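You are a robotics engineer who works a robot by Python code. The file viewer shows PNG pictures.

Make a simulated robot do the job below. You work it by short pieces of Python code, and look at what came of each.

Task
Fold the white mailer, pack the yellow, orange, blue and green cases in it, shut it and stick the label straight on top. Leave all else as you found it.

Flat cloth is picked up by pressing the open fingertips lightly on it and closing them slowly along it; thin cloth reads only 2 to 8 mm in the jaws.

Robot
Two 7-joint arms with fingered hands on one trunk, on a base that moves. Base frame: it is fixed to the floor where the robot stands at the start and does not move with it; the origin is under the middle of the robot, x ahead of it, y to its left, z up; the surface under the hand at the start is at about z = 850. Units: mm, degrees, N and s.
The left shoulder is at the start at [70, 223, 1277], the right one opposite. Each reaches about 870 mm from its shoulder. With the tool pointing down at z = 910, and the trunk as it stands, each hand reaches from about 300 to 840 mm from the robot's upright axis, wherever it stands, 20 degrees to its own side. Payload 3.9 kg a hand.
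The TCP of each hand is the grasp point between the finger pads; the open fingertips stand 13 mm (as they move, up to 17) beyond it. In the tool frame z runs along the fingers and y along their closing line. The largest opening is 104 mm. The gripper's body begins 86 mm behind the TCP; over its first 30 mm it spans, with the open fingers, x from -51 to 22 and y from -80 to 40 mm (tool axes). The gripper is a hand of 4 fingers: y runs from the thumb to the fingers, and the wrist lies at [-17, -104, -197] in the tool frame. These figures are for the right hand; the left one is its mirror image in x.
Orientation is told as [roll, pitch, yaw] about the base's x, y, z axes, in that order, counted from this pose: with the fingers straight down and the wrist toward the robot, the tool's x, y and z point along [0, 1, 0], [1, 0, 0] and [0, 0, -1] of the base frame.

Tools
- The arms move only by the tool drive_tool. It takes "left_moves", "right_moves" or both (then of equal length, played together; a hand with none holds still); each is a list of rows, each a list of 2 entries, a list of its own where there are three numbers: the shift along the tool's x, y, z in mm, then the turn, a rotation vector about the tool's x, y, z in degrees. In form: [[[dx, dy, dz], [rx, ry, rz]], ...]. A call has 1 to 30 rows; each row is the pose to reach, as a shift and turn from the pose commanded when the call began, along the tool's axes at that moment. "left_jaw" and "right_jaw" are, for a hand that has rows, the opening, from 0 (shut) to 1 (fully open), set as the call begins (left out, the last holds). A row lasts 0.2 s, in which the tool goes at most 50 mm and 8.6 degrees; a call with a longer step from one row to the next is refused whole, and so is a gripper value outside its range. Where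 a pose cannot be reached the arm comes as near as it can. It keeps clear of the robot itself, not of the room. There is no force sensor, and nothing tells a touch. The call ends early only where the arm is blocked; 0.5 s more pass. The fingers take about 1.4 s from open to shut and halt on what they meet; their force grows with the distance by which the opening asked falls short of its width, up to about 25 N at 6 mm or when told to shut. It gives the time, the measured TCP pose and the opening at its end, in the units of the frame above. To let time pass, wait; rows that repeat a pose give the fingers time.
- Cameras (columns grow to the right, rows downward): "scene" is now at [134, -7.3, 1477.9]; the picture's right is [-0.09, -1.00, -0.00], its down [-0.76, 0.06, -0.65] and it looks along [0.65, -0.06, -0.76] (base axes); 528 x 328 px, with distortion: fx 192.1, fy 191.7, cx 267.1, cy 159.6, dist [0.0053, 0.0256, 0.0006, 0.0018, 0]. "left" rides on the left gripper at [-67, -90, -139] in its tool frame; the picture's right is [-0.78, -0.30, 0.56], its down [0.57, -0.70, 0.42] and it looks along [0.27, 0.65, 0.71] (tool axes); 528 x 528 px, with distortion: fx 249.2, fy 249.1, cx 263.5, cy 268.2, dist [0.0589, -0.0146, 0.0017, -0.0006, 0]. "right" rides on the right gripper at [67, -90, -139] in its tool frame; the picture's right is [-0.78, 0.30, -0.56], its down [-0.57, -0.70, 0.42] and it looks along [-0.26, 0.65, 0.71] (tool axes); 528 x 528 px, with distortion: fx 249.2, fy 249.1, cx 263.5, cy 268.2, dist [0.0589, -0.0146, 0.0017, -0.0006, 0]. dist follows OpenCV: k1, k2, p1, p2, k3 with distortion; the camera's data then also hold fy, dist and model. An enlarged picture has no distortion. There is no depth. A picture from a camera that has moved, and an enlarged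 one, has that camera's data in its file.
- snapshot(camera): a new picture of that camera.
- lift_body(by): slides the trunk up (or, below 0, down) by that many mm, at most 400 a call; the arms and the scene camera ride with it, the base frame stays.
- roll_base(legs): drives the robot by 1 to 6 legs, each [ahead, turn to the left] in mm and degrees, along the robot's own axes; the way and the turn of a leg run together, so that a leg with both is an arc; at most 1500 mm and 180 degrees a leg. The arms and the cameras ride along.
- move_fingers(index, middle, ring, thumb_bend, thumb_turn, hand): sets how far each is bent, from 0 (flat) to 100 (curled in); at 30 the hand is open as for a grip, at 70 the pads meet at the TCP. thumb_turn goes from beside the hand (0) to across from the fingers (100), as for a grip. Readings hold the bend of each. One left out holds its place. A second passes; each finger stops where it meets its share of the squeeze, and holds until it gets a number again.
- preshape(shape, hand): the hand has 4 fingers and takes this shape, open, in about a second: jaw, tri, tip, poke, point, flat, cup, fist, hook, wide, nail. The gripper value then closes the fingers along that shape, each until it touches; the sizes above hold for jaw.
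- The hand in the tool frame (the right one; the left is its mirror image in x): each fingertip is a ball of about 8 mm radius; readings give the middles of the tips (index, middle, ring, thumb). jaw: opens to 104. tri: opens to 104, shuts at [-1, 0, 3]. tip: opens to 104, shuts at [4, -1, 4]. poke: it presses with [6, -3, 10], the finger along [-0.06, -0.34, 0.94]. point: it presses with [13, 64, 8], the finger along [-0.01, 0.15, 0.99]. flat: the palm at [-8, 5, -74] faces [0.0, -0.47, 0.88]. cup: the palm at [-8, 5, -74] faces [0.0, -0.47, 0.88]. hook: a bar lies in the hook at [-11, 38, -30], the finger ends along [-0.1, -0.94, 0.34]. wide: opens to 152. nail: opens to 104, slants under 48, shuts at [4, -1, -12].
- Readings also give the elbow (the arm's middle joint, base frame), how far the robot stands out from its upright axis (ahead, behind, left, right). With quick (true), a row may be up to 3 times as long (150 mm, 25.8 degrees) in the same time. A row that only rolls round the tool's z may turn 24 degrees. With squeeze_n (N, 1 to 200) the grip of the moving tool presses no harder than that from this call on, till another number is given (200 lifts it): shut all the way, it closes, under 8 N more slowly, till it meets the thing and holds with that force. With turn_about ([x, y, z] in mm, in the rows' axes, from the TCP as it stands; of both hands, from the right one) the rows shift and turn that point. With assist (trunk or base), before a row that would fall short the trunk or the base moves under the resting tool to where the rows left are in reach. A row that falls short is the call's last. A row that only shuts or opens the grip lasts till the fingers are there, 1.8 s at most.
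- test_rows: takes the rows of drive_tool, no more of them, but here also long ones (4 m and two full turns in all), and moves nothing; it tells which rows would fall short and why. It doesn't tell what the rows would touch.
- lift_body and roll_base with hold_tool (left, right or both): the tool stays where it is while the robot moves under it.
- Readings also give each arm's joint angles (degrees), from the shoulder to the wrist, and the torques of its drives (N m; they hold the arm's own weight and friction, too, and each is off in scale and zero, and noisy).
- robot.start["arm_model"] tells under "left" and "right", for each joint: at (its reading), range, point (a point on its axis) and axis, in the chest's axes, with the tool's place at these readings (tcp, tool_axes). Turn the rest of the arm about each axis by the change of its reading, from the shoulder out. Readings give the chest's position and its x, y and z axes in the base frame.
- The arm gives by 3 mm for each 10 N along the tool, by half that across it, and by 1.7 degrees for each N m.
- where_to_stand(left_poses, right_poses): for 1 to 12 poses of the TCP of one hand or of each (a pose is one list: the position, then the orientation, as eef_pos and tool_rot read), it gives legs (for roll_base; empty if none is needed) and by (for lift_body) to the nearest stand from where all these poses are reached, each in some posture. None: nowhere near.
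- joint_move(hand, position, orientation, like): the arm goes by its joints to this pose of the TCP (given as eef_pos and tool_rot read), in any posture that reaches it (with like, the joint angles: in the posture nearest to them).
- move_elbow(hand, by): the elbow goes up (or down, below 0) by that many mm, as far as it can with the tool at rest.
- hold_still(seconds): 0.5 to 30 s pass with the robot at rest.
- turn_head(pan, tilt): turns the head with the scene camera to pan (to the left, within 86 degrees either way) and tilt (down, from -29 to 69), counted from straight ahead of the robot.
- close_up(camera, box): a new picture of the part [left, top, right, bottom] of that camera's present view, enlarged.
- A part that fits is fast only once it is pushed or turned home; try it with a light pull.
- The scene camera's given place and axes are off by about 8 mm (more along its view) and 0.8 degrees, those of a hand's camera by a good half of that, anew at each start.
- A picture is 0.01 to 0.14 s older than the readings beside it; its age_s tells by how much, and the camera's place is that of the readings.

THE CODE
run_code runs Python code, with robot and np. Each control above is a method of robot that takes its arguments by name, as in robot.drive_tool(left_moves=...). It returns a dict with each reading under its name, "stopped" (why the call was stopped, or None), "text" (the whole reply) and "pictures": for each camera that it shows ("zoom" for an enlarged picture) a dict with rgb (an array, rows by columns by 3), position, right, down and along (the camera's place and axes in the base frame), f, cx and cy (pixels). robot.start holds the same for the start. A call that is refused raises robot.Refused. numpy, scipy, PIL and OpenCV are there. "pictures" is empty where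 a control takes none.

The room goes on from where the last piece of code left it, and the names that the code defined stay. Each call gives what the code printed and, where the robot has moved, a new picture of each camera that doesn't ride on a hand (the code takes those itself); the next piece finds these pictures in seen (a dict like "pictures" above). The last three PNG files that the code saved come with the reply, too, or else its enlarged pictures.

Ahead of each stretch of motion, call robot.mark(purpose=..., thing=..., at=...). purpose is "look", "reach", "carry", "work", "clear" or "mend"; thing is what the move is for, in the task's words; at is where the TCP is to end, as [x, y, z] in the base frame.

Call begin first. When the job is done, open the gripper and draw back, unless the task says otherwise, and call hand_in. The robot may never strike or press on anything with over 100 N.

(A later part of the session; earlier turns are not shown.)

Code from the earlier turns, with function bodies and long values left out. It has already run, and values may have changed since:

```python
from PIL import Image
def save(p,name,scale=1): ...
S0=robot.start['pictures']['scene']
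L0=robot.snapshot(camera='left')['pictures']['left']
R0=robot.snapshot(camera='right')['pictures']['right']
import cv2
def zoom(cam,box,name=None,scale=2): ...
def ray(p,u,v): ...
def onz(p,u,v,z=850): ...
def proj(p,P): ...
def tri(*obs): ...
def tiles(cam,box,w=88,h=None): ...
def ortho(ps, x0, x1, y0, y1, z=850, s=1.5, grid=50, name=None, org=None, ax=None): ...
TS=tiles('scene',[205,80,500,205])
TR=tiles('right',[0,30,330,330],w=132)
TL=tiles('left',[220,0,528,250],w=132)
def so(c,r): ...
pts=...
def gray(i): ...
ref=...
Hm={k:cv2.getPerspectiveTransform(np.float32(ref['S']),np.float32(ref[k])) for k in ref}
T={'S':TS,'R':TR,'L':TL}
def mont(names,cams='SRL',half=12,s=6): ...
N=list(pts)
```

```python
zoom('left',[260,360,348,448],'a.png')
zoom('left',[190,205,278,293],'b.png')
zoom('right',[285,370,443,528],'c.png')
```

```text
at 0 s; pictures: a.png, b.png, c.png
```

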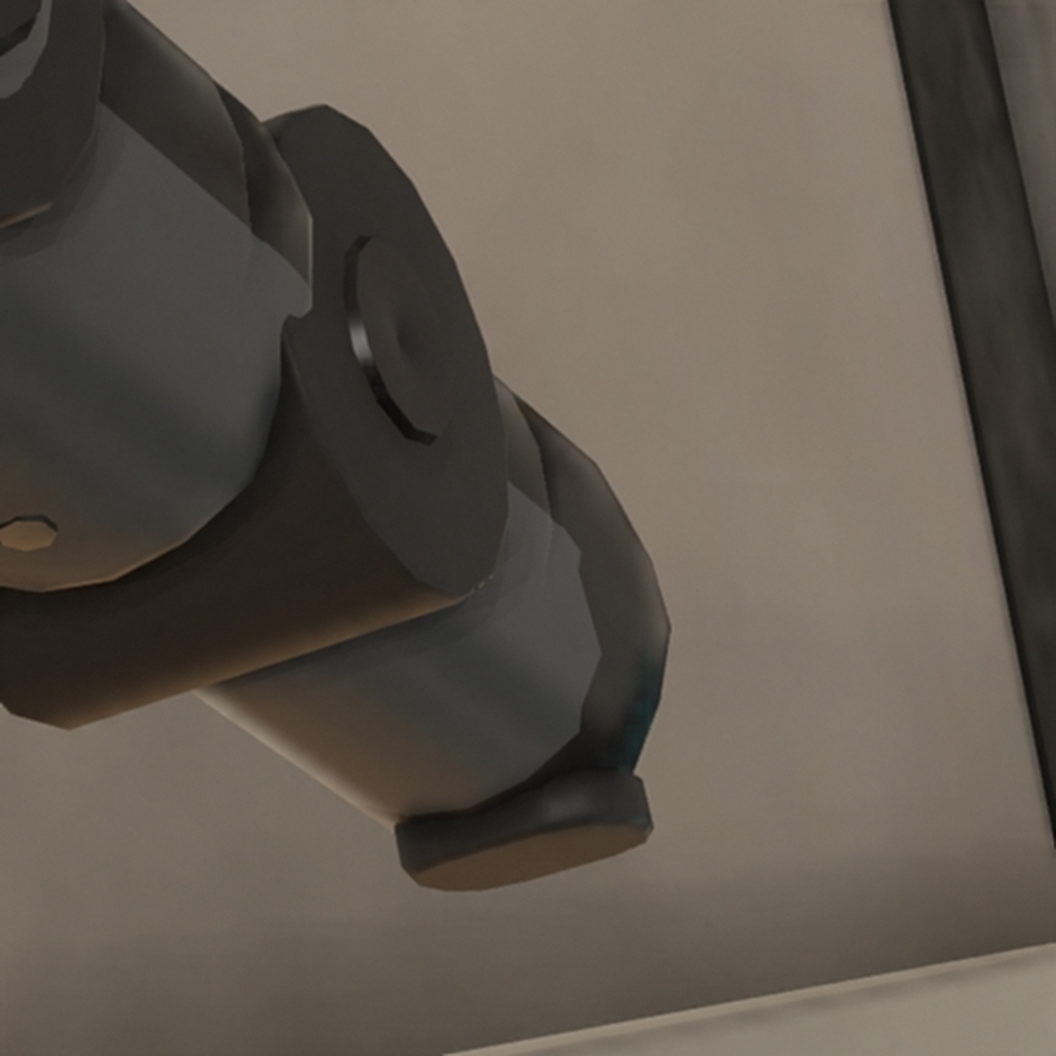

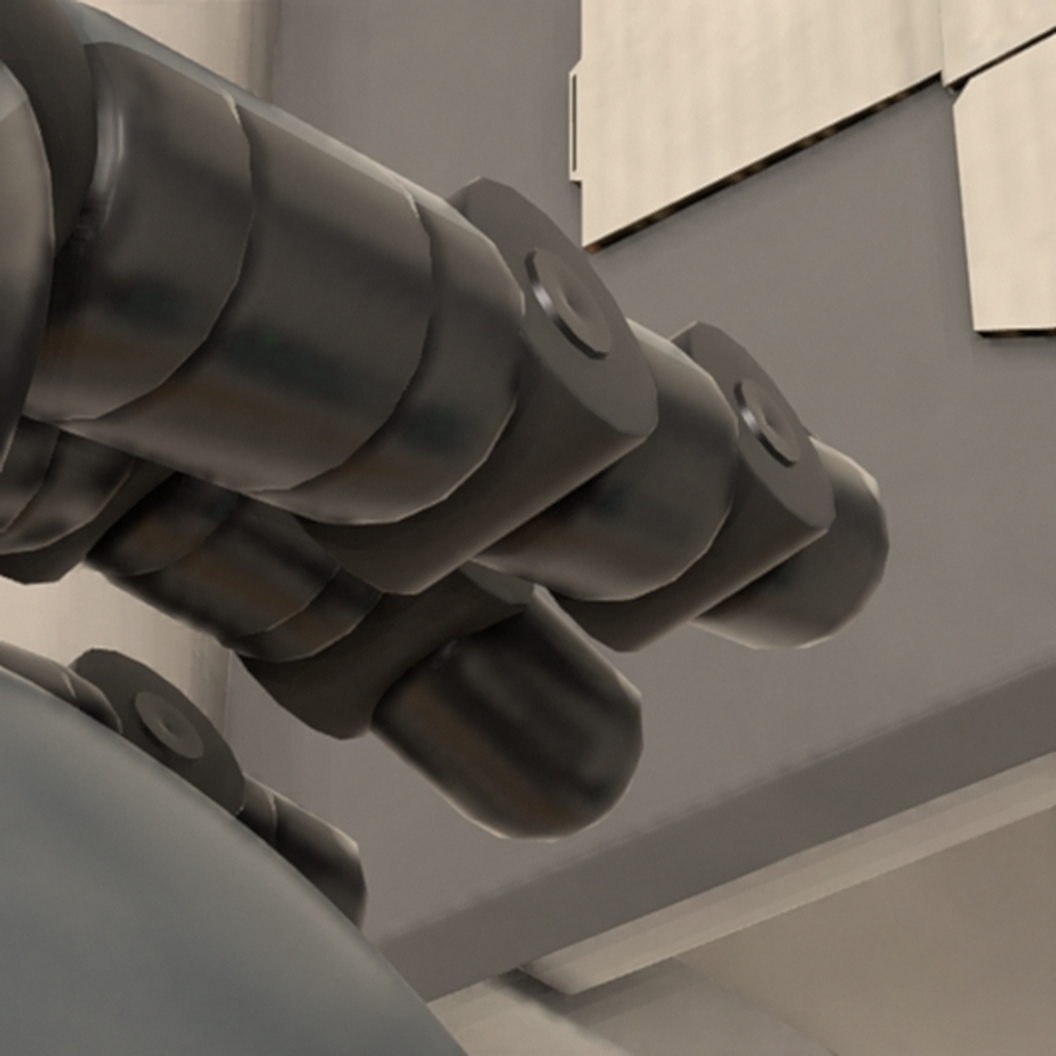

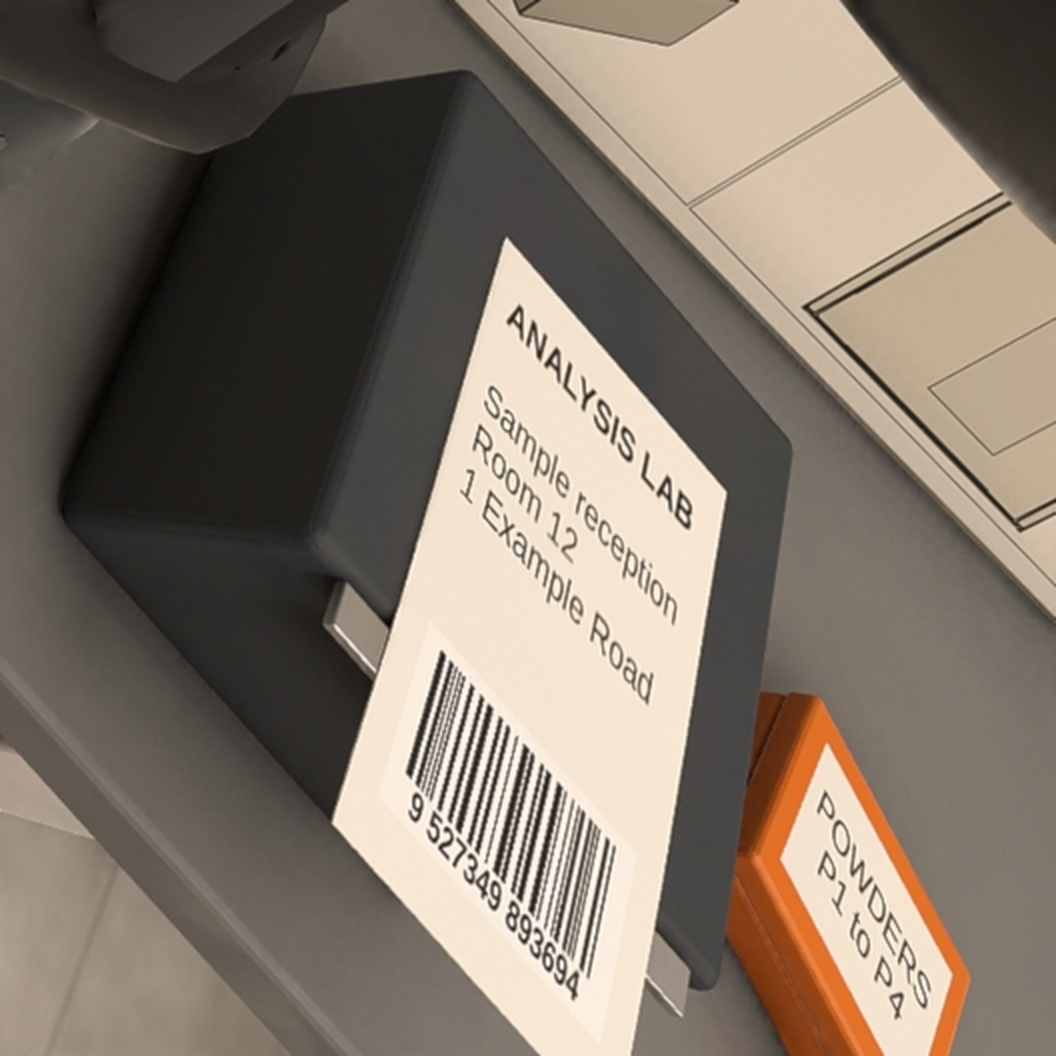

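```python
zoom('scene',[325,118,395,180],'a.png')
zoom('right',[205,355,293,443],'b.png')
zoom('right',[255,205,343,293],'c.png')
```

```text
at 0 s; pictures: a.png, b.png, c.png
```

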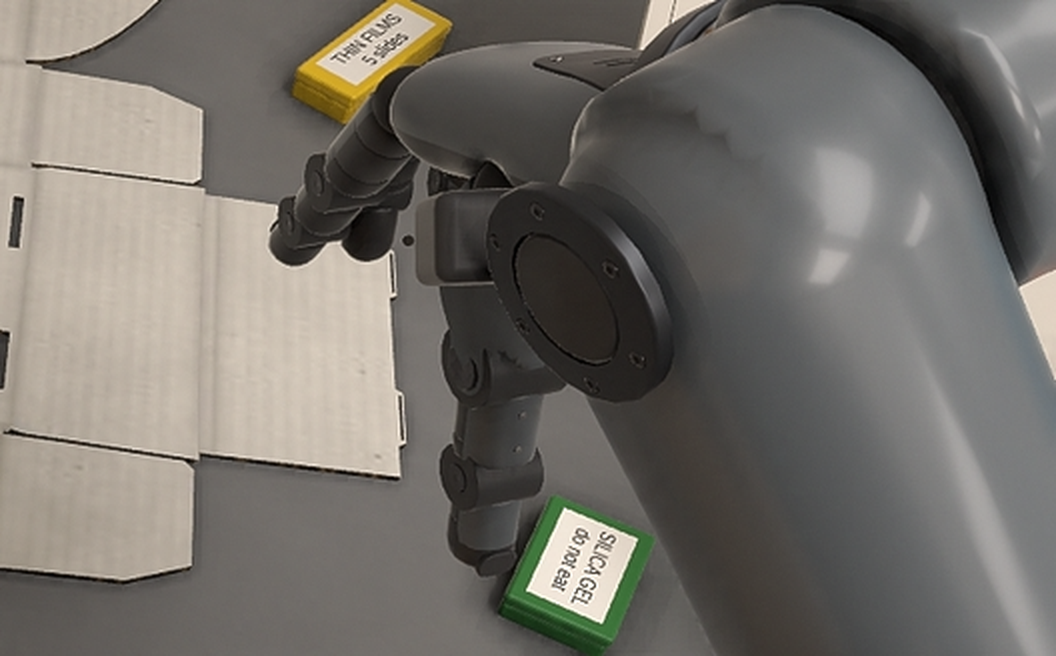

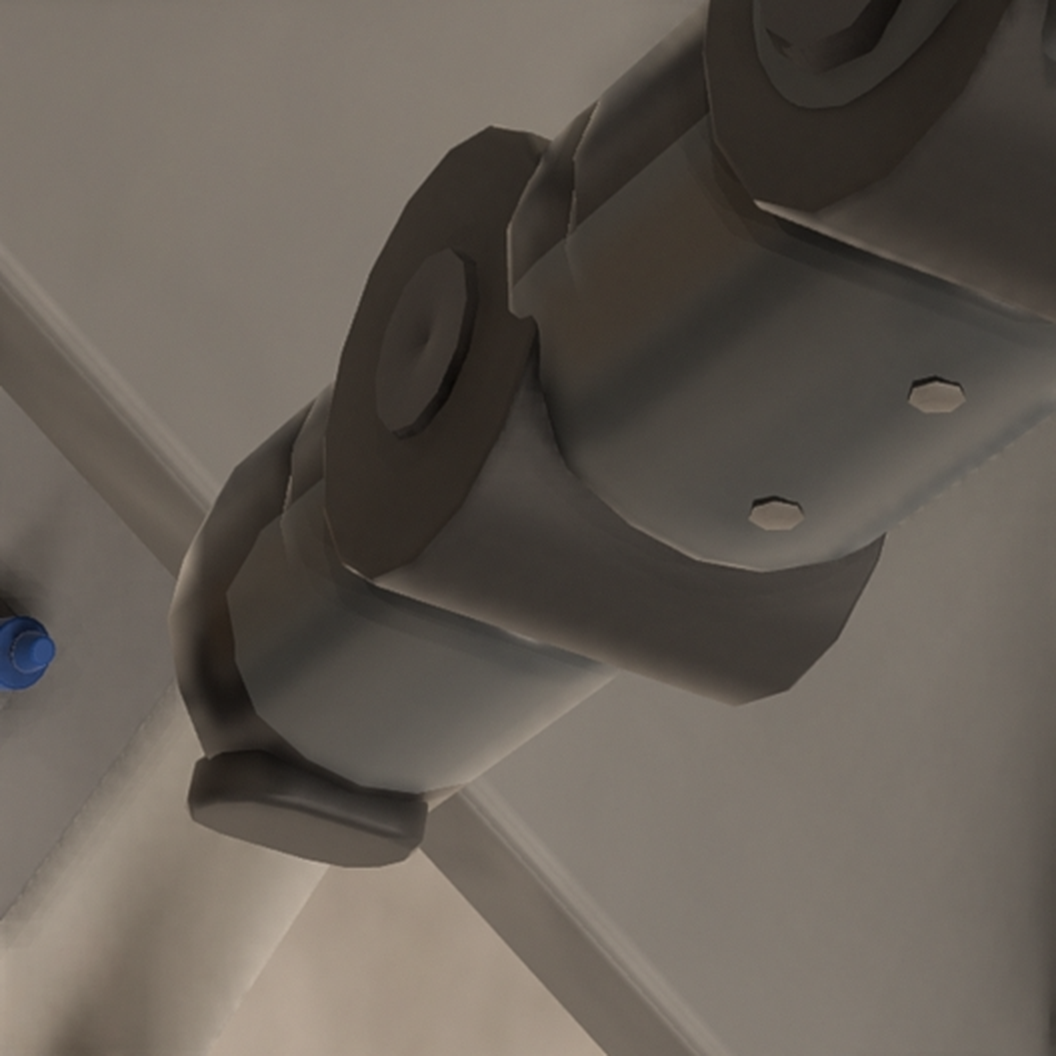

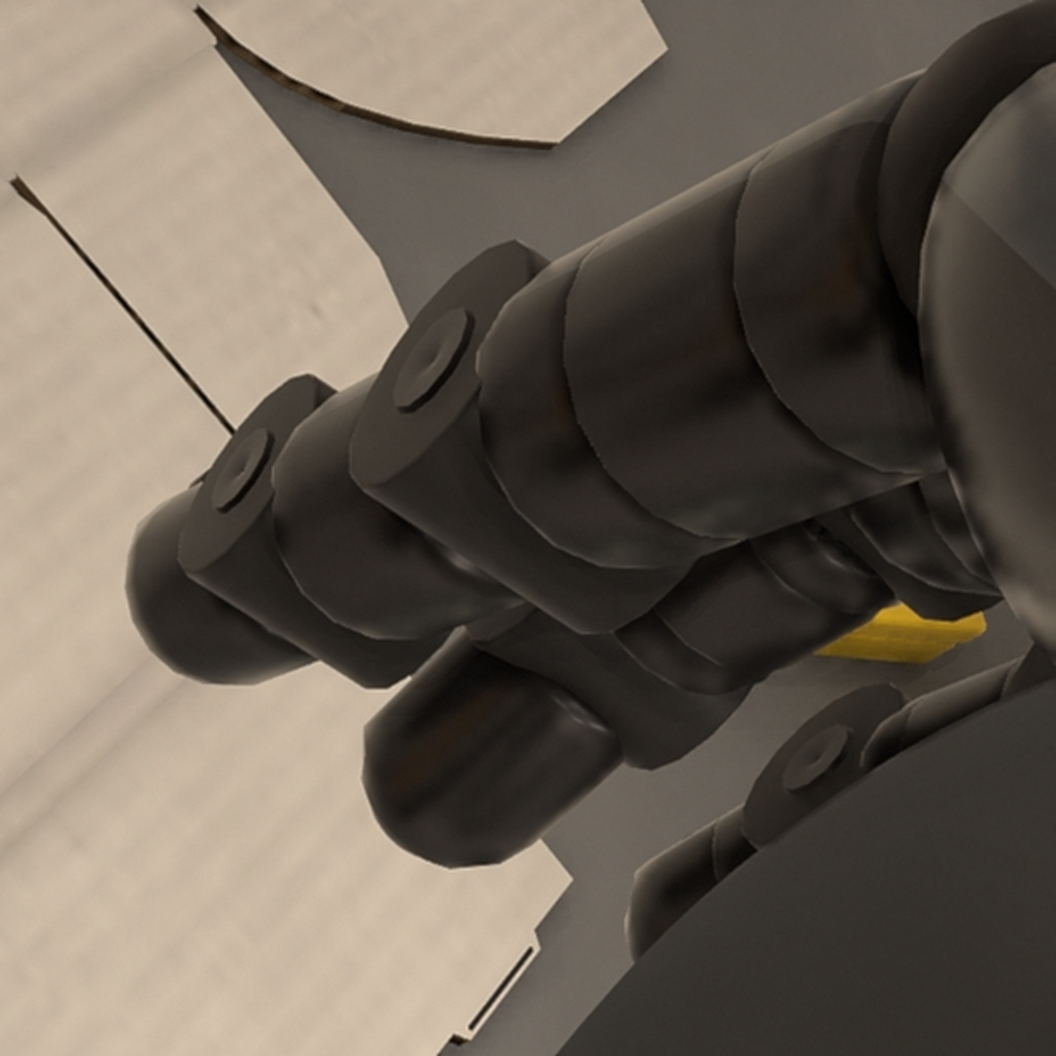

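```python
from scipy.optimize import least_squares
from scipy.spatial.transform import Rotation as Rot
picks={'Lin_f':[(66,67),(53,208),(56,358)],'Lin_b':[(215,65),(202,202),(209,347)],'LearF_o':[(356,72),(346,219),(348,370)],'LearF_c':[(505,68),(500,219),(503,366)],
'FW_L':[(639,69),(636,211),(636,362)],'notchL':[(786,72),(783,218),(782,370)],'notchR':[(935,78),(931,218),(935,372)],'FW_R':[(1082,69),(1079,214),(1081,366)],
'RearF_c':[(1220,70),(1215,215),None],'RearF_o':[(67,506),(61,646),None],'Rin_f':[(214,508),(207,651),None],'LearB_o':[(932,498),(928,633),(935,779)],'LearB_c':[(1080,504),(1075,637),(1084,783)],
'RearB_o':[(1226,505),None,(1231,788)],'RearB_c':[(76,73),(78,216),(78,358)],'dustL_t':[(213,66),(216,185),(221,339)],'dustL_m':[(358,72),(358,196),(365,347)],'dustR_t':[(511,70),(524,207),(516,352)],
'dustR_m':[(648,68),(660,205),(658,347)],'lidL':[(791,64),(802,187),(804,341)],'lidR':[(938,67),(952,202),(942,348)],'LwF':[(789,501),(779,646),(781,795)],'LwB':[(932,497),(928,640),(933,786)],
'RwF':[(1080,506),(1075,651),None],'RwB':[(1227,501),None,(1231,788)],'cLF':[(1085,78),(1082,224),(1084,372)],'cRF':[(210,509),(208,652),(211,800)]}
C0={'S':S0,'R':R0,'L':L0}
obs0=[]
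for n,l in picks.items():
    for k,q in zip('SRL',l):
        if q is None: continue
        c=cv2.perspectiveTransform(np.float32([[pts[n][:2]]]),Hm[k])[0,0]
        P=np.array([c[0]-(q[1]%144-72)/6,c[1]-(q[0]%144-72)/6,850.])
        d=P-C0[k]['position']; d/=np.linalg.norm(d)
        Rm=np.array([C0[k]['right'],C0[k]['down'],C0[k]['along']])
        obs0.append((n,k,Rm@d))
names=list(picks)
def camc(p,e):
    Rm=np.array([p['right'],p['down'],p['along']]).T
    return p['position']+Rm@e[:3], Rm@Rot.from_rotvec(np.radians(e[3:])).as_matrix()
def res(x):
    E={k:x[6*i:6*i+6] for i,k in enumerate('SRL')}; z0=x[18]; P=x[19:].reshape(-1,3); r=[]
    cc={k:camc(C0[k],E[k]) for k in 'SRL'}
    for n,k,d in obs0:
        o,Rm=cc[k]; q=Rm.T@(P[names.index(n)]-o); r+=list((q[:2]/q[2]-d[:2]/d[2])*d[2]/0.0006)
    r+=list(E['S']/[5,5,8,.5,.5,.5])+list(E['R']/[3,3,4,.3,.3,.3])+list(E['L']/[3,3,4,.3,.3,.3])+list((P[:,2]-z0)/1.5)+[(z0-852)/10]
    return np.array(r)
x0=np.concatenate([np.zeros(18),[852],np.array([pts[n] for n in names]).ravel()])
s=least_squares(res,x0); x=s.x; print(s.cost,x[:19].round(2))
P=x[19:].reshape(-1,3); PD=dict(zip(names,P))
d=(PD['LwF']+PD['FW_L']+PD['lidL']+PD['dustL_t']+PD['LwB'])-(PD['RwF']+PD['FW_R']+PD['lidR']+PD['dustR_t']+PD['RwB']); th=np.degrees(np.arctan2(-d[0],d[1])); print(th)
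Rz=lambda a: Rot.from_euler('z',a,degrees=True).as_matrix()
c=(PD['LwF']+PD['LwB']+PD['RwF']+PD['RwB'])/4; print(c, Rz(-th)@c)
for n in names: print(n,(Rz(-th)@(PD[n]-c)).round(1))
def corr(p,e):
    o,Rm=camc(p,np.array(e)); q=dict(p); q['position']=o; q['right'],q['down'],q['along']=Rm.T; return q
E0={k:x[6*i:6*i+6] for i,k in enumerate('SRL')}
Sc=corr(S0,E0['S'])
for nm,(u,v) in {'edge1':(248,172.5),'edge2':(380,195),'edge3':(520,221),'corner':(240,86.5),'wallL':(203,147),'wallB':(372,98.5)}.items(): print(nm,(Rz(-th)@onz(Sc,u,v,850)).round())
for nm,(u,v),vv in [('rose',(129,254),440),('bend',(148,258),380),('hend',(110,325),380),('frame',(100,175),420)]:
    o,d=ray(Sc,u,v); o=Rz(-th)@o; d=Rz(-th)@d; print(nm,(o+d*(vv-o[1])/d[1]).round())
for z in (0,200,300): print('basefront',onz(Sc,275,298,z).round())
```

```text
13.965474565761037 [ 3.1300e+00 -2.7500e+00 -1.1010e+01  3.0000e-02 -6.9000e-01  5.6000e-01
 -1.8800e+00 -5.0000e-02 -2.9300e+00  7.0000e-02  1.0000e-02 -1.6000e-01
  1.4200e+00 -8.0000e-01  4.9300e+00 -2.0000e-01 -2.0000e-02  3.8000e-01
  8.5712e+02]
-17.41700061463931
[ 766.32850268 -137.70206218  857.11683387] [772.41105412  97.99181309 857.11683387]
Lin_f [-74.2 277.4  -0.3]
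Lin_b [ 7.480e+01  2.771e+02 -1.000e-01]
LearF_o [-136.5  197.8    0. ]
LearF_c [-149.1  172.6    0.4]
FW_L [-154.2  121.9   -0.4]
notchL [-153.8   11.8   -0.7]
notchR [-1.544e+02 -1.050e+01  1.000e-01]
FW_R [-153.9 -121.3   -0.6]
RearF_c [-148.8 -173.1    0.2]
RearF_o [-136.5 -197.1   -0.2]
Rin_f [-7.500e+01 -2.765e+02  1.000e-01]
LearB_o [ 1.368e+02  1.974e+02 -1.000e-01]
LearB_c [148.2 172.    0.5]
RearB_o [ 136.7 -197.2    0.4]
RearB_c [ 149.  -172.3    0.6]
dustL_t [ 2.823e+02  1.780e+02 -2.000e-01]
dustL_m [222.7 177.7   0. ]
dustR_t [ 282.2 -177.9    0.4]
dustR_m [ 221.8 -178.1    1. ]
lidL [ 3.115e+02  1.135e+02 -3.000e-01]
lidR [ 3.123e+02 -1.136e+02 -2.000e-01]
LwF [-81.7 198.8  -0.2]
LwB [ 82.2 199.   -0.4]
RwF [ -82.  -199.     0.2]
RwB [  81.5 -198.8    0.4]
cLF [-82.9 121.8  -0.3]
cRF [ -83.3 -121.7   -0.2]
edge1 [569. 219. 850.]
edge2 [ 570. -290.  850.]
edge3 [ 568. -682.  850.]
corner [1225.  464.  850.]
wallL [667. 466. 850.]
wallB [1236. -340.  850.]
rose [187. 440. 919.]
bend [187. 380. 924.]
hend [ 57. 380. 917.]
frame [ 279.  420. 1168.]
basefront [252. -46.   0.]
basefront [235. -41. 200.]
basefront [227. -39. 300.]
at 0 s; pictures: none, as the robot has not moved
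```

```python
TH=-17.4
RT=Rz(TH)   # table frame -> base frame
def t2b(p): return np.asarray(p,float)@RT.T
def b2t(p): return np.asarray(p,float)@RT
R0m=np.array([[0,1,0],[1,0,0],[0,0,-1.]]).T
def rpy2R(r): return Rot.from_euler('xyz',r,degrees=True).as_matrix()@R0m
def R2rpy(R): return Rot.from_matrix(R@R0m.T).as_euler('xyz',degrees=True)
AM=robot.start['arm_model']
def fk(h,q):
    m=AM[h]; R=np.eye(3); t=np.zeros(3); P=[];A=[]
    for i in range(7):
        ax=np.array(m['axis'][i]); ax/=np.linalg.norm(ax); pt=np.array(m['point'][i])
        P.append(R@pt+t); A.append(R@ax)
        Ri=Rot.from_rotvec(ax*np.radians(q[i]-m['at'][i])).as_matrix()
        t=t+R@(pt-Ri@pt); R=R@Ri
    return R@np.array(m['tcp'])+t, R@np.array(m['tool_axes']).T, np.array(P), np.array(A)
def ik(h,p,R,q0,it=60,qpref=None):
    q=np.array(q0,float); rg=np.array(AM[h]['range'])
    for k in range(it):
        t,Rc,P,A=fk(h,q)
        e=np.concatenate([(p-t)/200,Rot.from_matrix(R@Rc.T).as_rotvec()])
        J=np.vstack([np.cross(A,t-P).T/200,A.T])
        mid=rg.mean(1); hw=(rg[:,1]-rg[:,0])/2; s=(q-mid)/hw
        Jp=J.T@np.linalg.inv(J@J.T+1e-3*np.eye(6))
        dq=Jp@e
        if k<it-12: dq+=(np.eye(7)-np.linalg.pinv(J)@J)@(-0.25*s**5)
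        dq*=min(1,0.3/(np.abs(dq).max()+1e-9))
        q=np.clip(q+np.degrees(dq),rg[:,0]+1,rg[:,1]-1)
    t,Rc,P,A=fk(h,q)
    return q,np.linalg.norm(p-t),np.degrees(np.linalg.norm(Rot.from_matrix(R@Rc.T).as_rotvec())),P
st=robot.start
pR=np.array(st['right_eef_pos']); RR=rpy2R(st['right_tool_rot'])
def toolx(p,u,v,xx,pos=pR,R=RR):
    o,d=ray(p,u,v); o=R.T@(o-pos); d=R.T@d; return o+d*(xx-o[0])/d[0]
z1=corr(zoom('right',[255,205,343,293]),[0]*6)
print('PIP',toolx(z1,435/2,358/2,22),'DIP',toolx(z1,241/2,468/2,21),'tip',toolx(z1,222/2,590/2,12),'midtip',toolx(z1,465/2,775/2,-10.5))
z2=zoom('right',[205,355,293,443])
print('thIP',toolx(z2,425/2,342/2,11),'thMCP',toolx(z2,835/2,-10/2,13),'tip',toolx(z2,320/2,660/2,0),'nail',toolx(z2,310/2,835/2,0))
def tp(p,P): return proj(p,pR+np.atleast_2d(P)@RR.T)*2
print(tp(z1,st['right_fingertips'][:3]),tp(z2,st['right_fingertips'][3]))
z3=zoom('scene',[325,118,395,180]); z3c=corr(z3,E0['S'])
print(tp(z3,st['right_fingertips']),tp(z3c,st['right_fingertips']))
print(toolx(z3c,400/2,95/2,12),toolx(z3c,318/2,180/2,22),toolx(z3c,283/2,232/2,21),toolx(z3c,460/2,367/2,13),toolx(z3c,453/2,482/2,11))
import inspect
print([m for m in dir(robot) if not m.startswith('_')])
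```

```text
PIP [ 22.          34.29916112 -43.51880371] DIP [ 21.          44.07639872 -19.88281469] tip [12.         53.14467477 -1.87439496] midtip [-10.5         53.08616971  -2.05558166]
thIP [ 11.         -54.54033801 -23.10379745] thMCP [ 13.         -45.35052176 -49.84855264] tip [  0.         -61.78983513  -0.76324563] nail [  0.         -68.93489945  -5.65142003]
[[212.08062131 565.09935728]
 [438.20907985 735.18138091]
 [712.31241555 915.22201097]] [[318.2907436 630.3244793]]
[[290.18005811 233.62014907]
 [358.87835392 228.48821396]
 [443.85899979 217.52798012]
 [479.68884832 540.47416953]] [[292.79088253 239.09685494]
 [360.9568854  233.22539954]
 [445.09133568 221.51833013]
 [480.05187576 541.18315714]]
[ 12.          32.77704416 -76.4808603 ] [ 22.          39.97729747 -40.14625266] [ 21.          49.94870686 -10.08770877] [ 13.         -39.152618   -46.65745595] [ 11.         -54.10513369 -17.84549772]
['Refused', 'start']
at 0 s; pictures: 049_zoom.png, 050_zoom.png, 051_zoom.png
```

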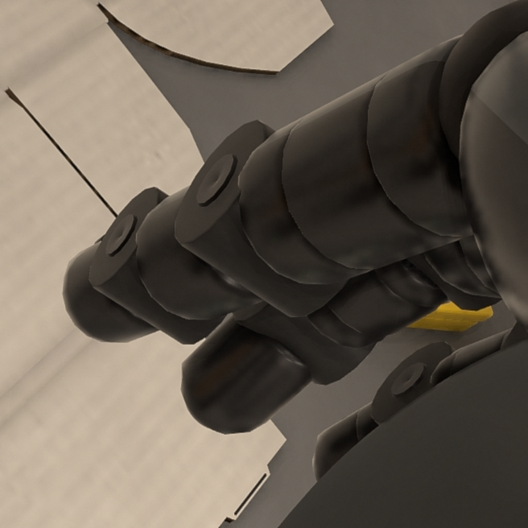

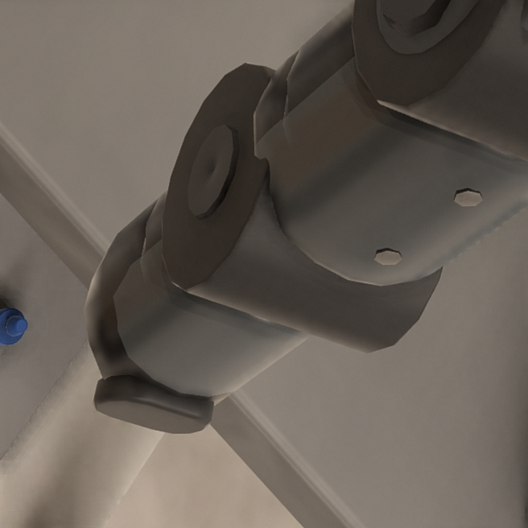

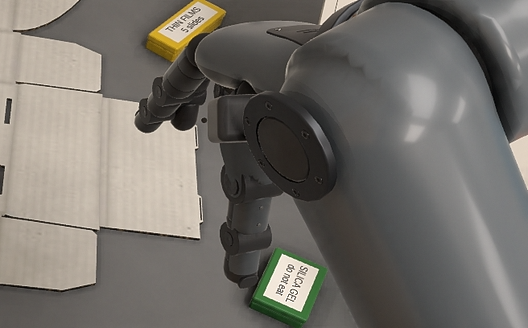

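```python
Rc=corr(R0,E0['R'])
X,e=tri((Sc,381.5,78.5),(Rc,461,214.5)); print('sheet TL',b2t(X).round(),e)
X,e=tri((Sc,474,160.5),(Rc,454,470)); print('sheet BR',b2t(X).round(),e)
def Ori(yaw=0,pitch=0,roll=0): return rpy2R([roll,pitch,yaw])
def chk(h,poses,stand,q0=None):
    ur,vr,hd,lift=stand; Rs=Rz(hd); c=np.array([ur,vr,1277+lift])
    q=np.array(AM[h]['at'] if q0 is None else q0); out=[]
    for nm,p,R in poses:
        q,e,a,P=ik(h,Rs.T@(np.array(p,float)-c),Rs.T@R,q)
        out.append(f"{nm}: e={e:.0f},{a:.0f} q={q.round().astype(int)} el={(Rs@P[3]+c).round().astype(int)}")
    print('\n'.join(out))
def tipat(tip,R,off): return np.array(tip,float)-R@np.array(off,float)
FLAT=[-10,105,-20]
PL=[('press',[740,130,868],Ori(-15)),('slid',[575,130,868],Ori(-15)),('rock',[570,130,872],Ori(-15,-22))]
PR=[('under',tipat([800,-30,868],Ori(88,-8),FLAT),Ori(88,-8)),('mid',tipat([790,-25,950],Ori(90,-20),FLAT),Ori(90,-20)),('up',tipat([650,-25,970],Ori(95,-10),FLAT),Ori(95,-10)),
('front',tipat([470,30,835],Ori(35,-10),FLAT),Ori(35,-10)),('frontup',tipat([545,30,910],Ori(35,10),FLAT),Ori(35,10)),('roll',[607,-20,900],Ori(90,0))]
for stand in [(193,29,0,0),(193,29,0,100),(150,29,10,0)]:
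    print(stand); chk('left',PL,stand); chk('right',PR,stand)
```

```text
sheet TL [ 920. -236. 1117.] [0.1, 0.1]
sheet BR [ 811. -661.  862.] [1.7, 1.7]
(193, 29, 0, 0)
press: e=0,0 q=[ 10  21 -34 106   7 -67  27] el=[ 342  338 1010]
slid: e=0,0 q=[-15  32 -44 131  -9 -67  37] el=[ 207  385 1024]
rock: e=0,0 q=[-22  44 -48 126 -45 -39  70] el=[ 172  433 1067]
under: e=0,0 q=[ 35  33 -30  67  88 -72 -76] el=[ 459 -317 1094]
mid: e=0,0 q=[ 34  35 -24  72 100 -77 -78] el=[ 452 -333 1097]
up: e=0,0 q=[ 18  57 -27 113  99 -70 -61] el=[ 365 -423 1128]
front: e=0,0 q=[-40  45 -57 122 -55 -27  57] el=[  89 -362 1109]
frontup: e=15,2 q=[-23  27 -56 143 -12 -84  16] el=[ 155 -297 1026]
roll: e=0,0 q=[ 21  46 -44 123  67 -66 -33] el=[ 383 -382 1088]
(193, 29, 0, 100)
press: e=0,0 q=[  9  19 -37  89   3 -51  29] el=[ 333  325 1104]
slid: e=0,0 q=[-13  32 -48 113 -14 -51  45] el=[ 213  388 1124]
rock: e=0,0 q=[-26  30 -41 104 -65 -22  83] el=[ 148  375 1138]
under: e=0,0 q=[  46   17  -26   27   86  -69 -101] el=[ 504 -233 1205]
mid: e=0,0 q=[ 38  24 -21  47  93 -78 -95] el=[ 473 -276 1186]
up: e=0,0 q=[ 15  47 -31 101  91 -68 -72] el=[ 358 -390 1183]
front: e=0,0 q=[-52  15 -41 105 -18  -9  -2] el=[  33 -220 1189]
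frontup: e=0,0 q=[-21  34 -57 130 -11 -65  24] el=[ 169 -329 1136]
roll: e=0,0 q=[ 23  46 -58 110  66 -52 -39] el=[ 392 -374 1185]
(150, 29, 10, 0)
press: e=0,0 q=[ 29  17 -45  88  15 -62  29] el=[ 336  337 1040]
slid: e=0,0 q=[  6  29 -52 120   1 -69  38] el=[ 209  388 1017]
rock: e=0,0 q=[ -7  35 -53 118 -29 -40  54] el=[ 137  401 1026]
under: e=0,0 q=[ 31  38 -21  63  89 -74 -79] el=[ 458 -299 1098]
mid: e=0,0 q=[ 29  41 -14  68 100 -79 -80] el=[ 450 -315 1102]
up: e=0,0 q=[  7  60 -14 110 101 -71 -63] el=[ 359 -409 1131]
front: e=0,0 q=[-47  39 -46 123 -53 -25  56] el=[  80 -352 1115]
frontup: e=28,4 q=[-25  31 -45 143  -6 -82  21] el=[ 172 -320 1037]
roll: e=0,0 q=[ 14  54 -34 122  71 -64 -34] el=[ 380 -379 1105]
at 0 s; pictures: none, as the robot has not moved
```

```python
def sim_legs(legs,x=0,y=0,h=0):
    for d,a in legs:
        c=d if abs(a)<1e-6 else d*np.sin(np.radians(a/2))/np.radians(a/2)
        x+=c*np.cos(np.radians(h+a/2)); y+=c*np.sin(np.radians(h+a/2)); h+=a
    return np.array([x,y,h])
def legs_to(cur,tu,tv,thd):
    g=t2b([tu,tv,0]); 
    f=lambda z: sim_legs([[z[0],z[1]],[z[0],thd+TH-cur[2]-z[1]]],*cur)[:2]-g[:2]
    z=least_squares(f,[np.dot(g[:2]-cur[:2],[np.cos(np.radians(cur[2])),np.sin(np.radians(cur[2]))])/2,0]).x
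    return [[round(float(z[0]),1),round(float(z[1]),1)],[round(float(z[0]),1),round(float(thd+TH-cur[2]-z[1]),1)]]
legs=legs_to([0,0,0],185,-20,0); print(legs)
LOG=[]
def show(r,keys=None):
    LOG.append(r); global last; last=r
    s=f"t={r.get('time')} stopped={r.get('stopped')}"
    for h in ('left','right'):
        p=b2t(r[h+'_eef_pos']); R=RT.T@rpy2R(r[h+'_tool_rot'])
        s+=f"\n {h}: p={p.round(1)} rpy={R2rpy(R).round(1)} w={r[h+'_gripper_width']} {r[h+'_shape']} bend={r[h+'_bend']} q={np.round(r[h+'_joint angles']).astype(int)} el={b2t(r[h+'_elbow']).round()}"
    x=r['robot x, y, heading']; s+=f"\n base={b2t([x[0],x[1],0])[:2].round(1)} hd={x[2]-TH:.1f} chest z={r['chest position'][2]}"
    print(s)
robot.mark(purpose='reach',thing='white mailer',at=t2b([740,130,868]).round().tolist())
r=robot.roll_base(legs=legs); show(r); print(r['text'][:1500])
```

```text
[[94.4, -38.4], [94.4, 21.0]]
t=4.5 stopped=None
 left: p=[ 615.7   62.5 1042.4] rpy=[ 0.  -0.1 -0. ] w=103.6 jaw bend=[30.0, 30.0, 30.0, 30.0, 98.0] q=[   1   -4  -36  134  -24 -105   23] el=[288. 166. 989.]
 right: p=[ 684.9 -299.4 1051.7] rpy=[0.  0.  0.1] w=103.9 jaw bend=[30.0, 30.0, 30.0, 30.0, 98.0] q=[  6  30  -3 134  23 -97  23] el=[ 315. -383. 1032.]
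 base=[187.7 -20.7] hd=0.4 chest z=1278.1
time: 4.5
left_eef_pos: [606.2, -124.5, 1042.4]
left_tool_rot: [0.0, -0.1, -17.4]
left_gripper_width: 103.6
left_shape: jaw
left_bend: [30.0, 30.0, 30.0, 30.0, 98.0]
left_fingertips: [[-12.2, 59.0, 2.8], [10.6, 60.2, 4.5], [35.6, 59.8, -0.2], [-0.4, -59.9, 1.0]]
left_joint angles: [1.4, -4.0, -36.5, 134.5, -24.2, -105.1, 23.0]
left_joint torques: [7.2, -3.92, -0.37, 6.66, -0.75, 0.68, 0.04]
left_elbow: [324.2, 72.8, 988.6]
right_eef_pos: [564.0, -490.5, 1051.7]
right_tool_rot: [0.0, 0.0, -17.3]
right_gripper_width: 103.9
right_shape: jaw
right_bend: [30.0, 30.0, 30.0, 30.0, 98.0]
right_fingertips: [[11.7, 59.1, 2.5], [-10.5, 60.6, 3.6], [-35.1, 59.8, 0.2], [-0.2, -60.4, 0.9]]
right_joint angles: [5.6, 29.7, -2.6, 133.6, 22.8, -97.1, 23.1]
right_joint torques: [9.75, 5.51, 5.32, 6.01, -0.88, 0.6, 0.21]
right_elbow: [186.1, -459.9, 1031.9]
trunk travel left (down, up): [-731.0, 209.0]
robot x, y, heading: [172.9, -75.9, -17.0]
stands out: [576.0, 238.0, 285.0, 436.0]
chest position: [172.7, -74.8, 1278.1]
chest axes: [[0.9546, -0.2978, 0.0005], [0.2978, 0.9546, 0.0002], [-0.0006, 0.0, 1.0]]
head pan, tilt: [-4.9, 49.7]
at 5 s; pictures: scene
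```

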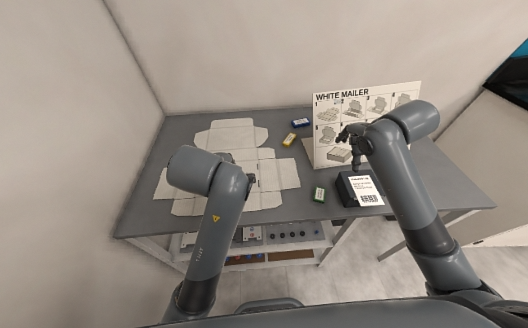

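```python
S1=seen['scene']
L1=robot.snapshot(camera='left')['pictures']['left']; R1=robot.snapshot(camera='right')['pictures']['right']
Image.fromarray(np.hstack([L1['rgb'],R1['rgb']])).resize((1584,792),Image.LANCZOS).save('a.png')
TS0c=[corr(p,E0['S']) for p in TS]; TR0c=[corr(p,E0['R']) for p in TR]; TL0c=[corr(p,E0['L']) for p in TL]
Rb=Rz(th)
im=ortho(TL0c,-170,400,-10,300,z=0,s=2.2,grid=20,org=c,ax=Rb.T,name='b.png')
zoom('scene',[305,78,425,172],'c.png')
```

```text
at 5 s; pictures: a.png, b.png, c.png
```

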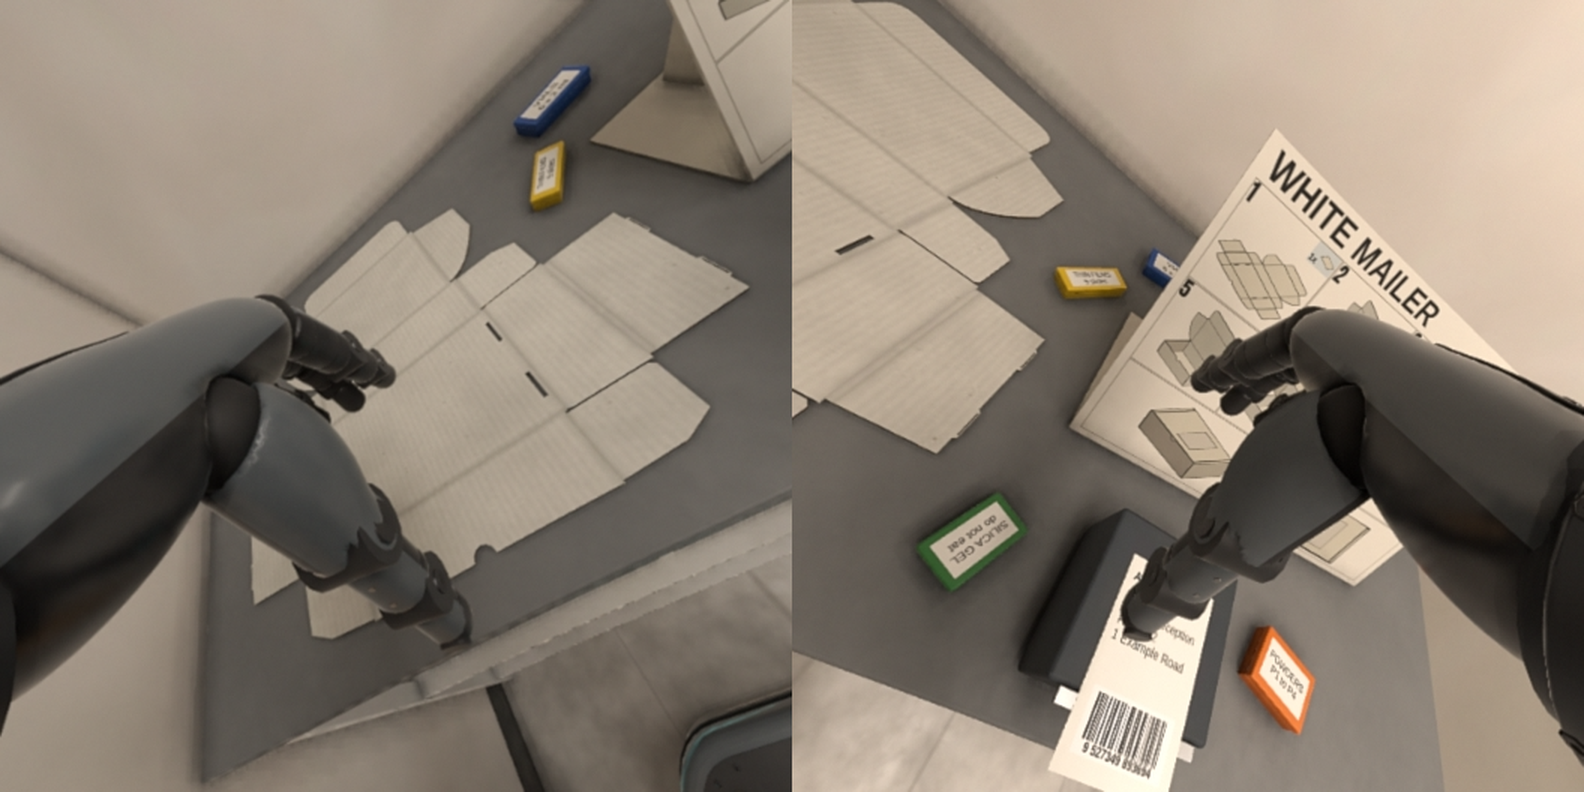

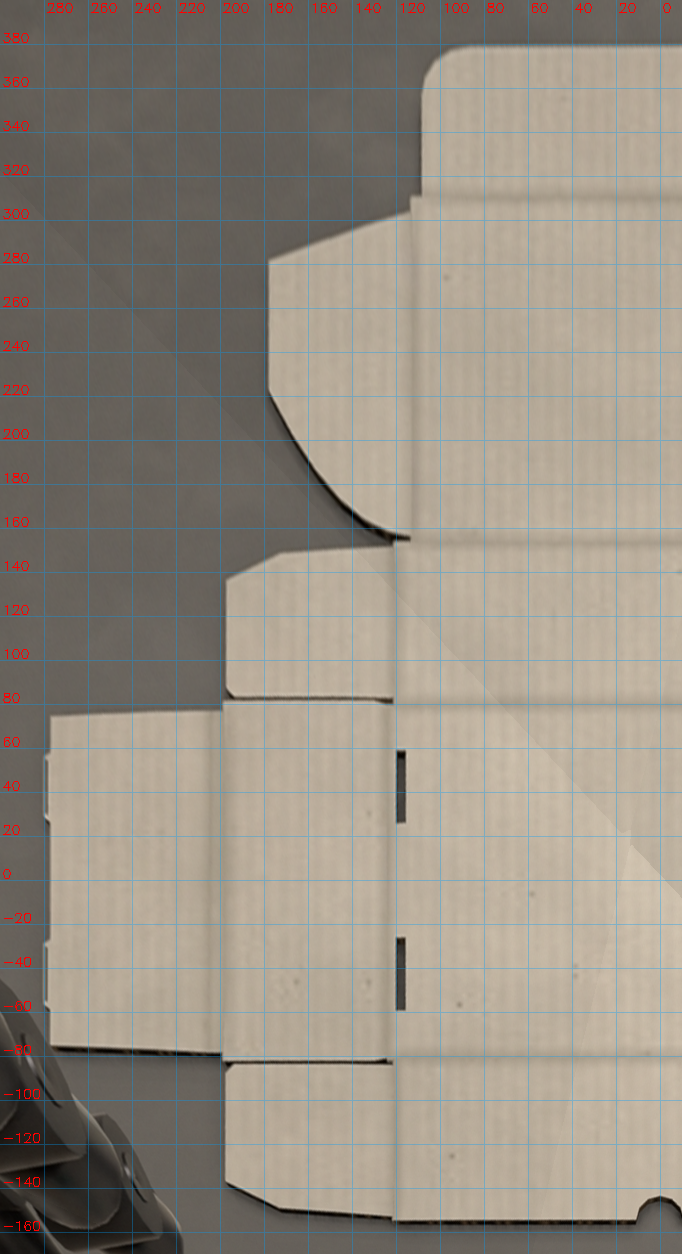

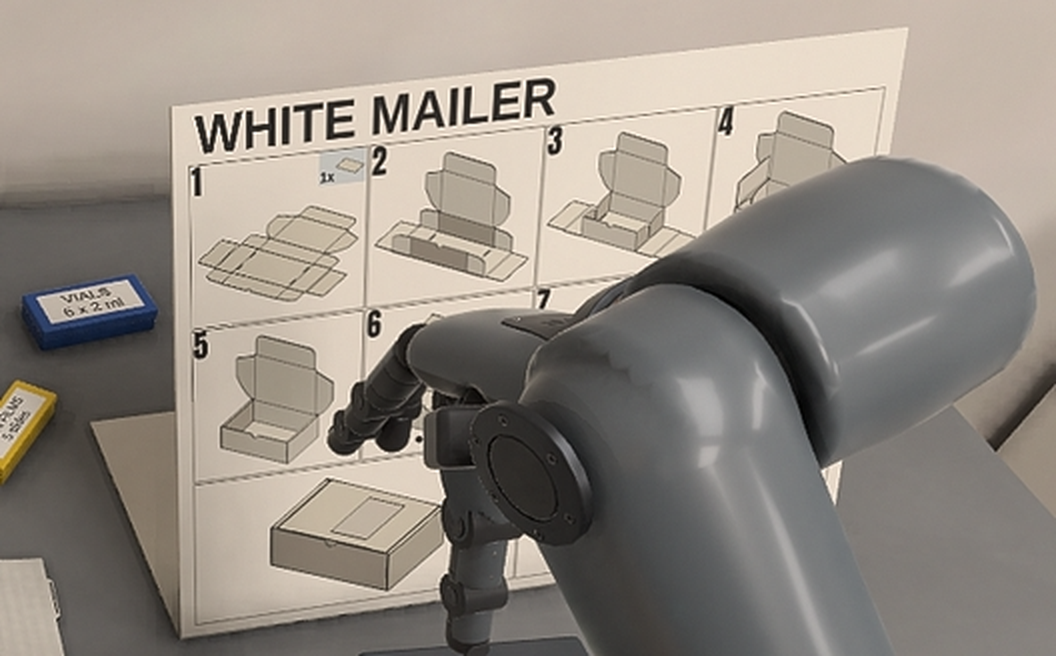

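```python
TS1=tiles('scene',[145,108,345,225]); TL1=tiles('left',[150,125,510,435],w=132); TR1=tiles('right',[0,0,190,310],w=132)
def mir(poly,sa=1,sb=1): return [(a*sa,b*sb) for a,b in poly]
PAN={}
def addp(n,par,hp,ax,poly,free): PAN[n]=dict(par=par,hp=np.array([hp[0],hp[1],-0.8]),ax=np.array(ax,float),poly=np.array([(a,b,0) for a,b in poly],float),free=free)
addp('base',None,(0,0),(0,0,1),[(-80.5,-123.3),(80,-123.3),(80,123.3),(-80.5,123.3)],[])
addp('F','base',(-80.5,0),(0,1,0),[(-80.5,121),(-154.2,121),(-154.2,11.5),(-146,7),(-143.5,0),(-146,-7),(-154.2,-11.5),(-154.2,-121),(-80.5,-121)],[1,6])
addp('B','base',(80,0),(0,-1,0),[(80,121),(153.5,121),(153.5,-121),(80,-121)],[])
addp('lid','B',(153.5,0),(0,-1,0),[(153.5,113),(310.5,113),(310.5,-113),(153.5,-113)],[])
addp('tuck','lid',(310,0),(0,-1,0),[(310,108.5),(357,108.5),(368,105.5),(376.5,97),(379.5,86),(379.5,-86),(376.5,-97),(368,-105.5),(357,-108.5),(310,-108.5)],[0,4,8])
for sd,sb in (('L',1),('R',-1)):
    for w,sa in (('F',-1),('B',1)):
        addp('e'+w+sd,w,(0,120.7*sb),(sb,0,0),mir([(83,120.7),(83,194),(87,197.4),(136.6,197.4),(148.8,172.5),(152,120.7)],sa,sb),[0,2,3,4])
    addp('o'+sd,'base',(0,123.3*sb),(sb,0,0),mir([(-81.8,123.3),(-81.8,198.5),(81.8,198.5),(81.8,123.3)],1,sb),[0,2])
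    addp('s'+sd,'o'+sd,(0,198*sb),(sb,0,0),mir([(-77.5,198),(-77.5,204.3),(77.5,204.3),(77.5,198)],1,sb),[])
    addp('i'+sd,'s'+sd,(0,204.3*sb),(sb,0,0),mir([(-77.5,204.3),(-74.7,277.1),(-58,277.1),(-57,280),(-28,280),(-27,277.1),(27,277.1),(28,280),(57,280),(58,277.1),(74.7,277.1),(77.5,204.3)],1,sb),[0,1,5,9,10])
    addp('d'+sd,'lid',(0,112.5*sb),(sb,0,0),mir([(156.5,112.5),(158.5,123),(163,133),(170,143),(180,153),(192,162),(206,170),(222.3,177.9),(282.2,177.9),(304,113)],1,sb),[7,8])
def boxT(st):
    """st: u,v,z,yaw,pitch,roll,scale + angles; returns panel transforms into the table frame"""
    R=Rz(st.get('yaw',0))@Rot.from_euler('xy',[st.get('roll',0),st.get('pitch',0)],degrees=True).as_matrix()*st.get('scale',1)
    T={'base':(R,np.array([st['u'],st['v'],st['z']],float))}
    for n,p in PAN.items():
        if p['par'] is None: continue
        Rp,tp_=T[p['par']]; Rh=Rot.from_rotvec(p['ax']*np.radians(st.get(n,0))).as_matrix()
        T[n]=(Rp@Rh,tp_+Rp@(p['hp']-Rh@p['hp']))
    return T
def bp(st,n,a,b,h=0,T=None):
    R,t=(T or boxT(st))[n]; return R@np.array([a,b,h],float)+t
SLOTS=[np.array([(26*sa,116*sb,0),(59*sa,116*sb,0),(59*sa,120*sb,0),(26*sa,120*sb,0)],float) for sa in(1,-1) for sb in (1,-1)]
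def edge_samples(step=6,only=None):
    out=[]
    for n,p in PAN.items():
        if only and n not in only: continue
        P=p['poly']; cen=P.mean(0)
        for i in p['free']:
            A,B=P[i],P[(i+1)%len(P)]; Ln=np.linalg.norm(B-A); d=(B-A)/Ln; nn=np.array([d[1],-d[0],0]); nn*=np.sign(nn@(A-cen))
            for s in np.arange(3,Ln-2,step): out.append((n,A+d*s,d,nn))
    if not only or 'base' in only:
        for P in SLOTS:
            for i in range(4):
                A,B=P[i],P[(i+1)%4]; Ln=np.linalg.norm(B-A); d=(B-A)/Ln; nn=np.array([d[1],-d[0],0]); nn*=-np.sign(nn@(A-P.mean(0)))
                for s in (np.arange(3,Ln-2,step) if Ln>5 else [2]): out.append(('base',A+d*s,d,nn))
    return out
from scipy.ndimage import map_coordinates, gaussian_filter1d
def find_edges(tl,e,st,rng,ES):
    T=boxT(st); out=[]
    X=t2b(np.array([T[n][0]@p+T[n][1] for n,p,d,nn in ES])); Nn=t2b(np.array([T[n][0]@nn for n,p,d,nn in ES]))
    tc=[corr(p,e) for p in tl]
    ss=np.arange(-rng-2,rng+2.01,0.2)
    marg=[]
    for p in tc:
        H,W=p['rgb'].shape[:2]; m=np.full(len(X),1e9)
        for s in (ss[0],ss[-1]):
            uv=proj(p,X+Nn*s); m=np.minimum(m,np.minimum(np.minimum(uv[:,0],W-1-uv[:,0]),np.minimum(uv[:,1],H-1-uv[:,1])))
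        m[(X-p['position'])@p['along']<10]=-1
        marg.append(m)
    marg=np.array(marg); G={}
    for i in range(len(X)):
        k=marg[:,i].argmax()
        if marg[k,i]<1: continue
        if k not in G: G[k]=gray(np.ascontiguousarray(tl[k]['rgb']))
        uv=proj(tc[k],X[i]+ss[:,None]*Nn[i]); g=map_coordinates(G[k],[uv[:,1],uv[:,0]],order=1)
        dg=-gaussian_filter1d(g,2,order=1); j=10+dg[10:-10].argmax()
        hi=g[j-8]; lo=g[j+3:j+9].min()
        if hi<125 or lo>0.78*hi or j in(10,len(ss)-11): continue
        o,dd=ray(tl[k],*uv[j]); Rm=np.array([tl[k]['right'],tl[k]['down'],tl[k]['along']])
        out.append((i,Rm@dd))
    return out
def edge_res(p0,e,T,ES,ob):
    if not ob: return np.zeros(0)
    o,Rm=camc(p0,np.array(e)); idx=[i for i,_ in ob]; D=np.array([d for _,d in ob])@Rm.T
    X=t2b(np.array([T[ES[i][0]][0]@ES[i][1]+T[ES[i][0]][1] for i in idx])); Dd=t2b(np.array([T[ES[i][0]][0]@ES[i][2] for i in idx]))
    n=np.cross(X-o,Dd); n/=np.linalg.norm(n,axis=1)[:,None]
    return (n*D).sum(1)*np.linalg.norm(X-o,axis=1)   # mm
def overlay(p,st,e=None,scale=2,name=None,extra=None,only=None):
    if e is not None: p=corr(p,e)
    im=np.array(Image.fromarray(p['rgb']).resize((int(p['rgb'].shape[1]*scale),int(p['rgb'].shape[0]*scale)),Image.LANCZOS))
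    def line(P,col,closed=True):
        P=np.array(P,float); Q=np.vstack([P,P[:1]]) if closed else P
        Q=np.vstack([np.linspace(Q[i],Q[i+1],8) for i in range(len(Q)-1)]); Q=t2b(Q)
        cc=(Q-p['position']); zz=cc@p['along']
        ok=zz>0.42*np.linalg.norm(cc,axis=1)
        uv=(proj(p,Q)+0.5)*scale-0.5
        for i in range(len(Q)-1):
            if ok[i] and ok[i+1]: cv2.line(im,tuple(np.round(uv[i]*8).astype(int)),tuple(np.round(uv[i+1]*8).astype(int)),col,1,cv2.LINE_AA,3)
    if st:
        T=boxT(st)
        for n,pp in PAN.items():
            if only and n not in only: continue
            line(pp['poly']@T[n][0].T+T[n][1],(255,0,0) if n[0] in 'ed' else (0,90,255))
        for P in SLOTS: line(P@T['base'][0].T+T['base'][1],(0,200,0))
    for P in (extra or []): line(P,(255,0,255),False)
    if name: Image.fromarray(im).save(name)
    return im
BX=dict(u=772.4,v=98.0,z=857.1,yaw=0.0,scale=1.0)
Image.fromarray(np.hstack([overlay(L1,BX,E0['L'],1.5),overlay(R1,BX,E0['R'],1.5)])).save('a.png')
overlay(zoom('scene',[145,108,345,225]),BX,E0['S'],2.5,'b.png');
```

```text
at 5 s; pictures: a.png, b.png
```

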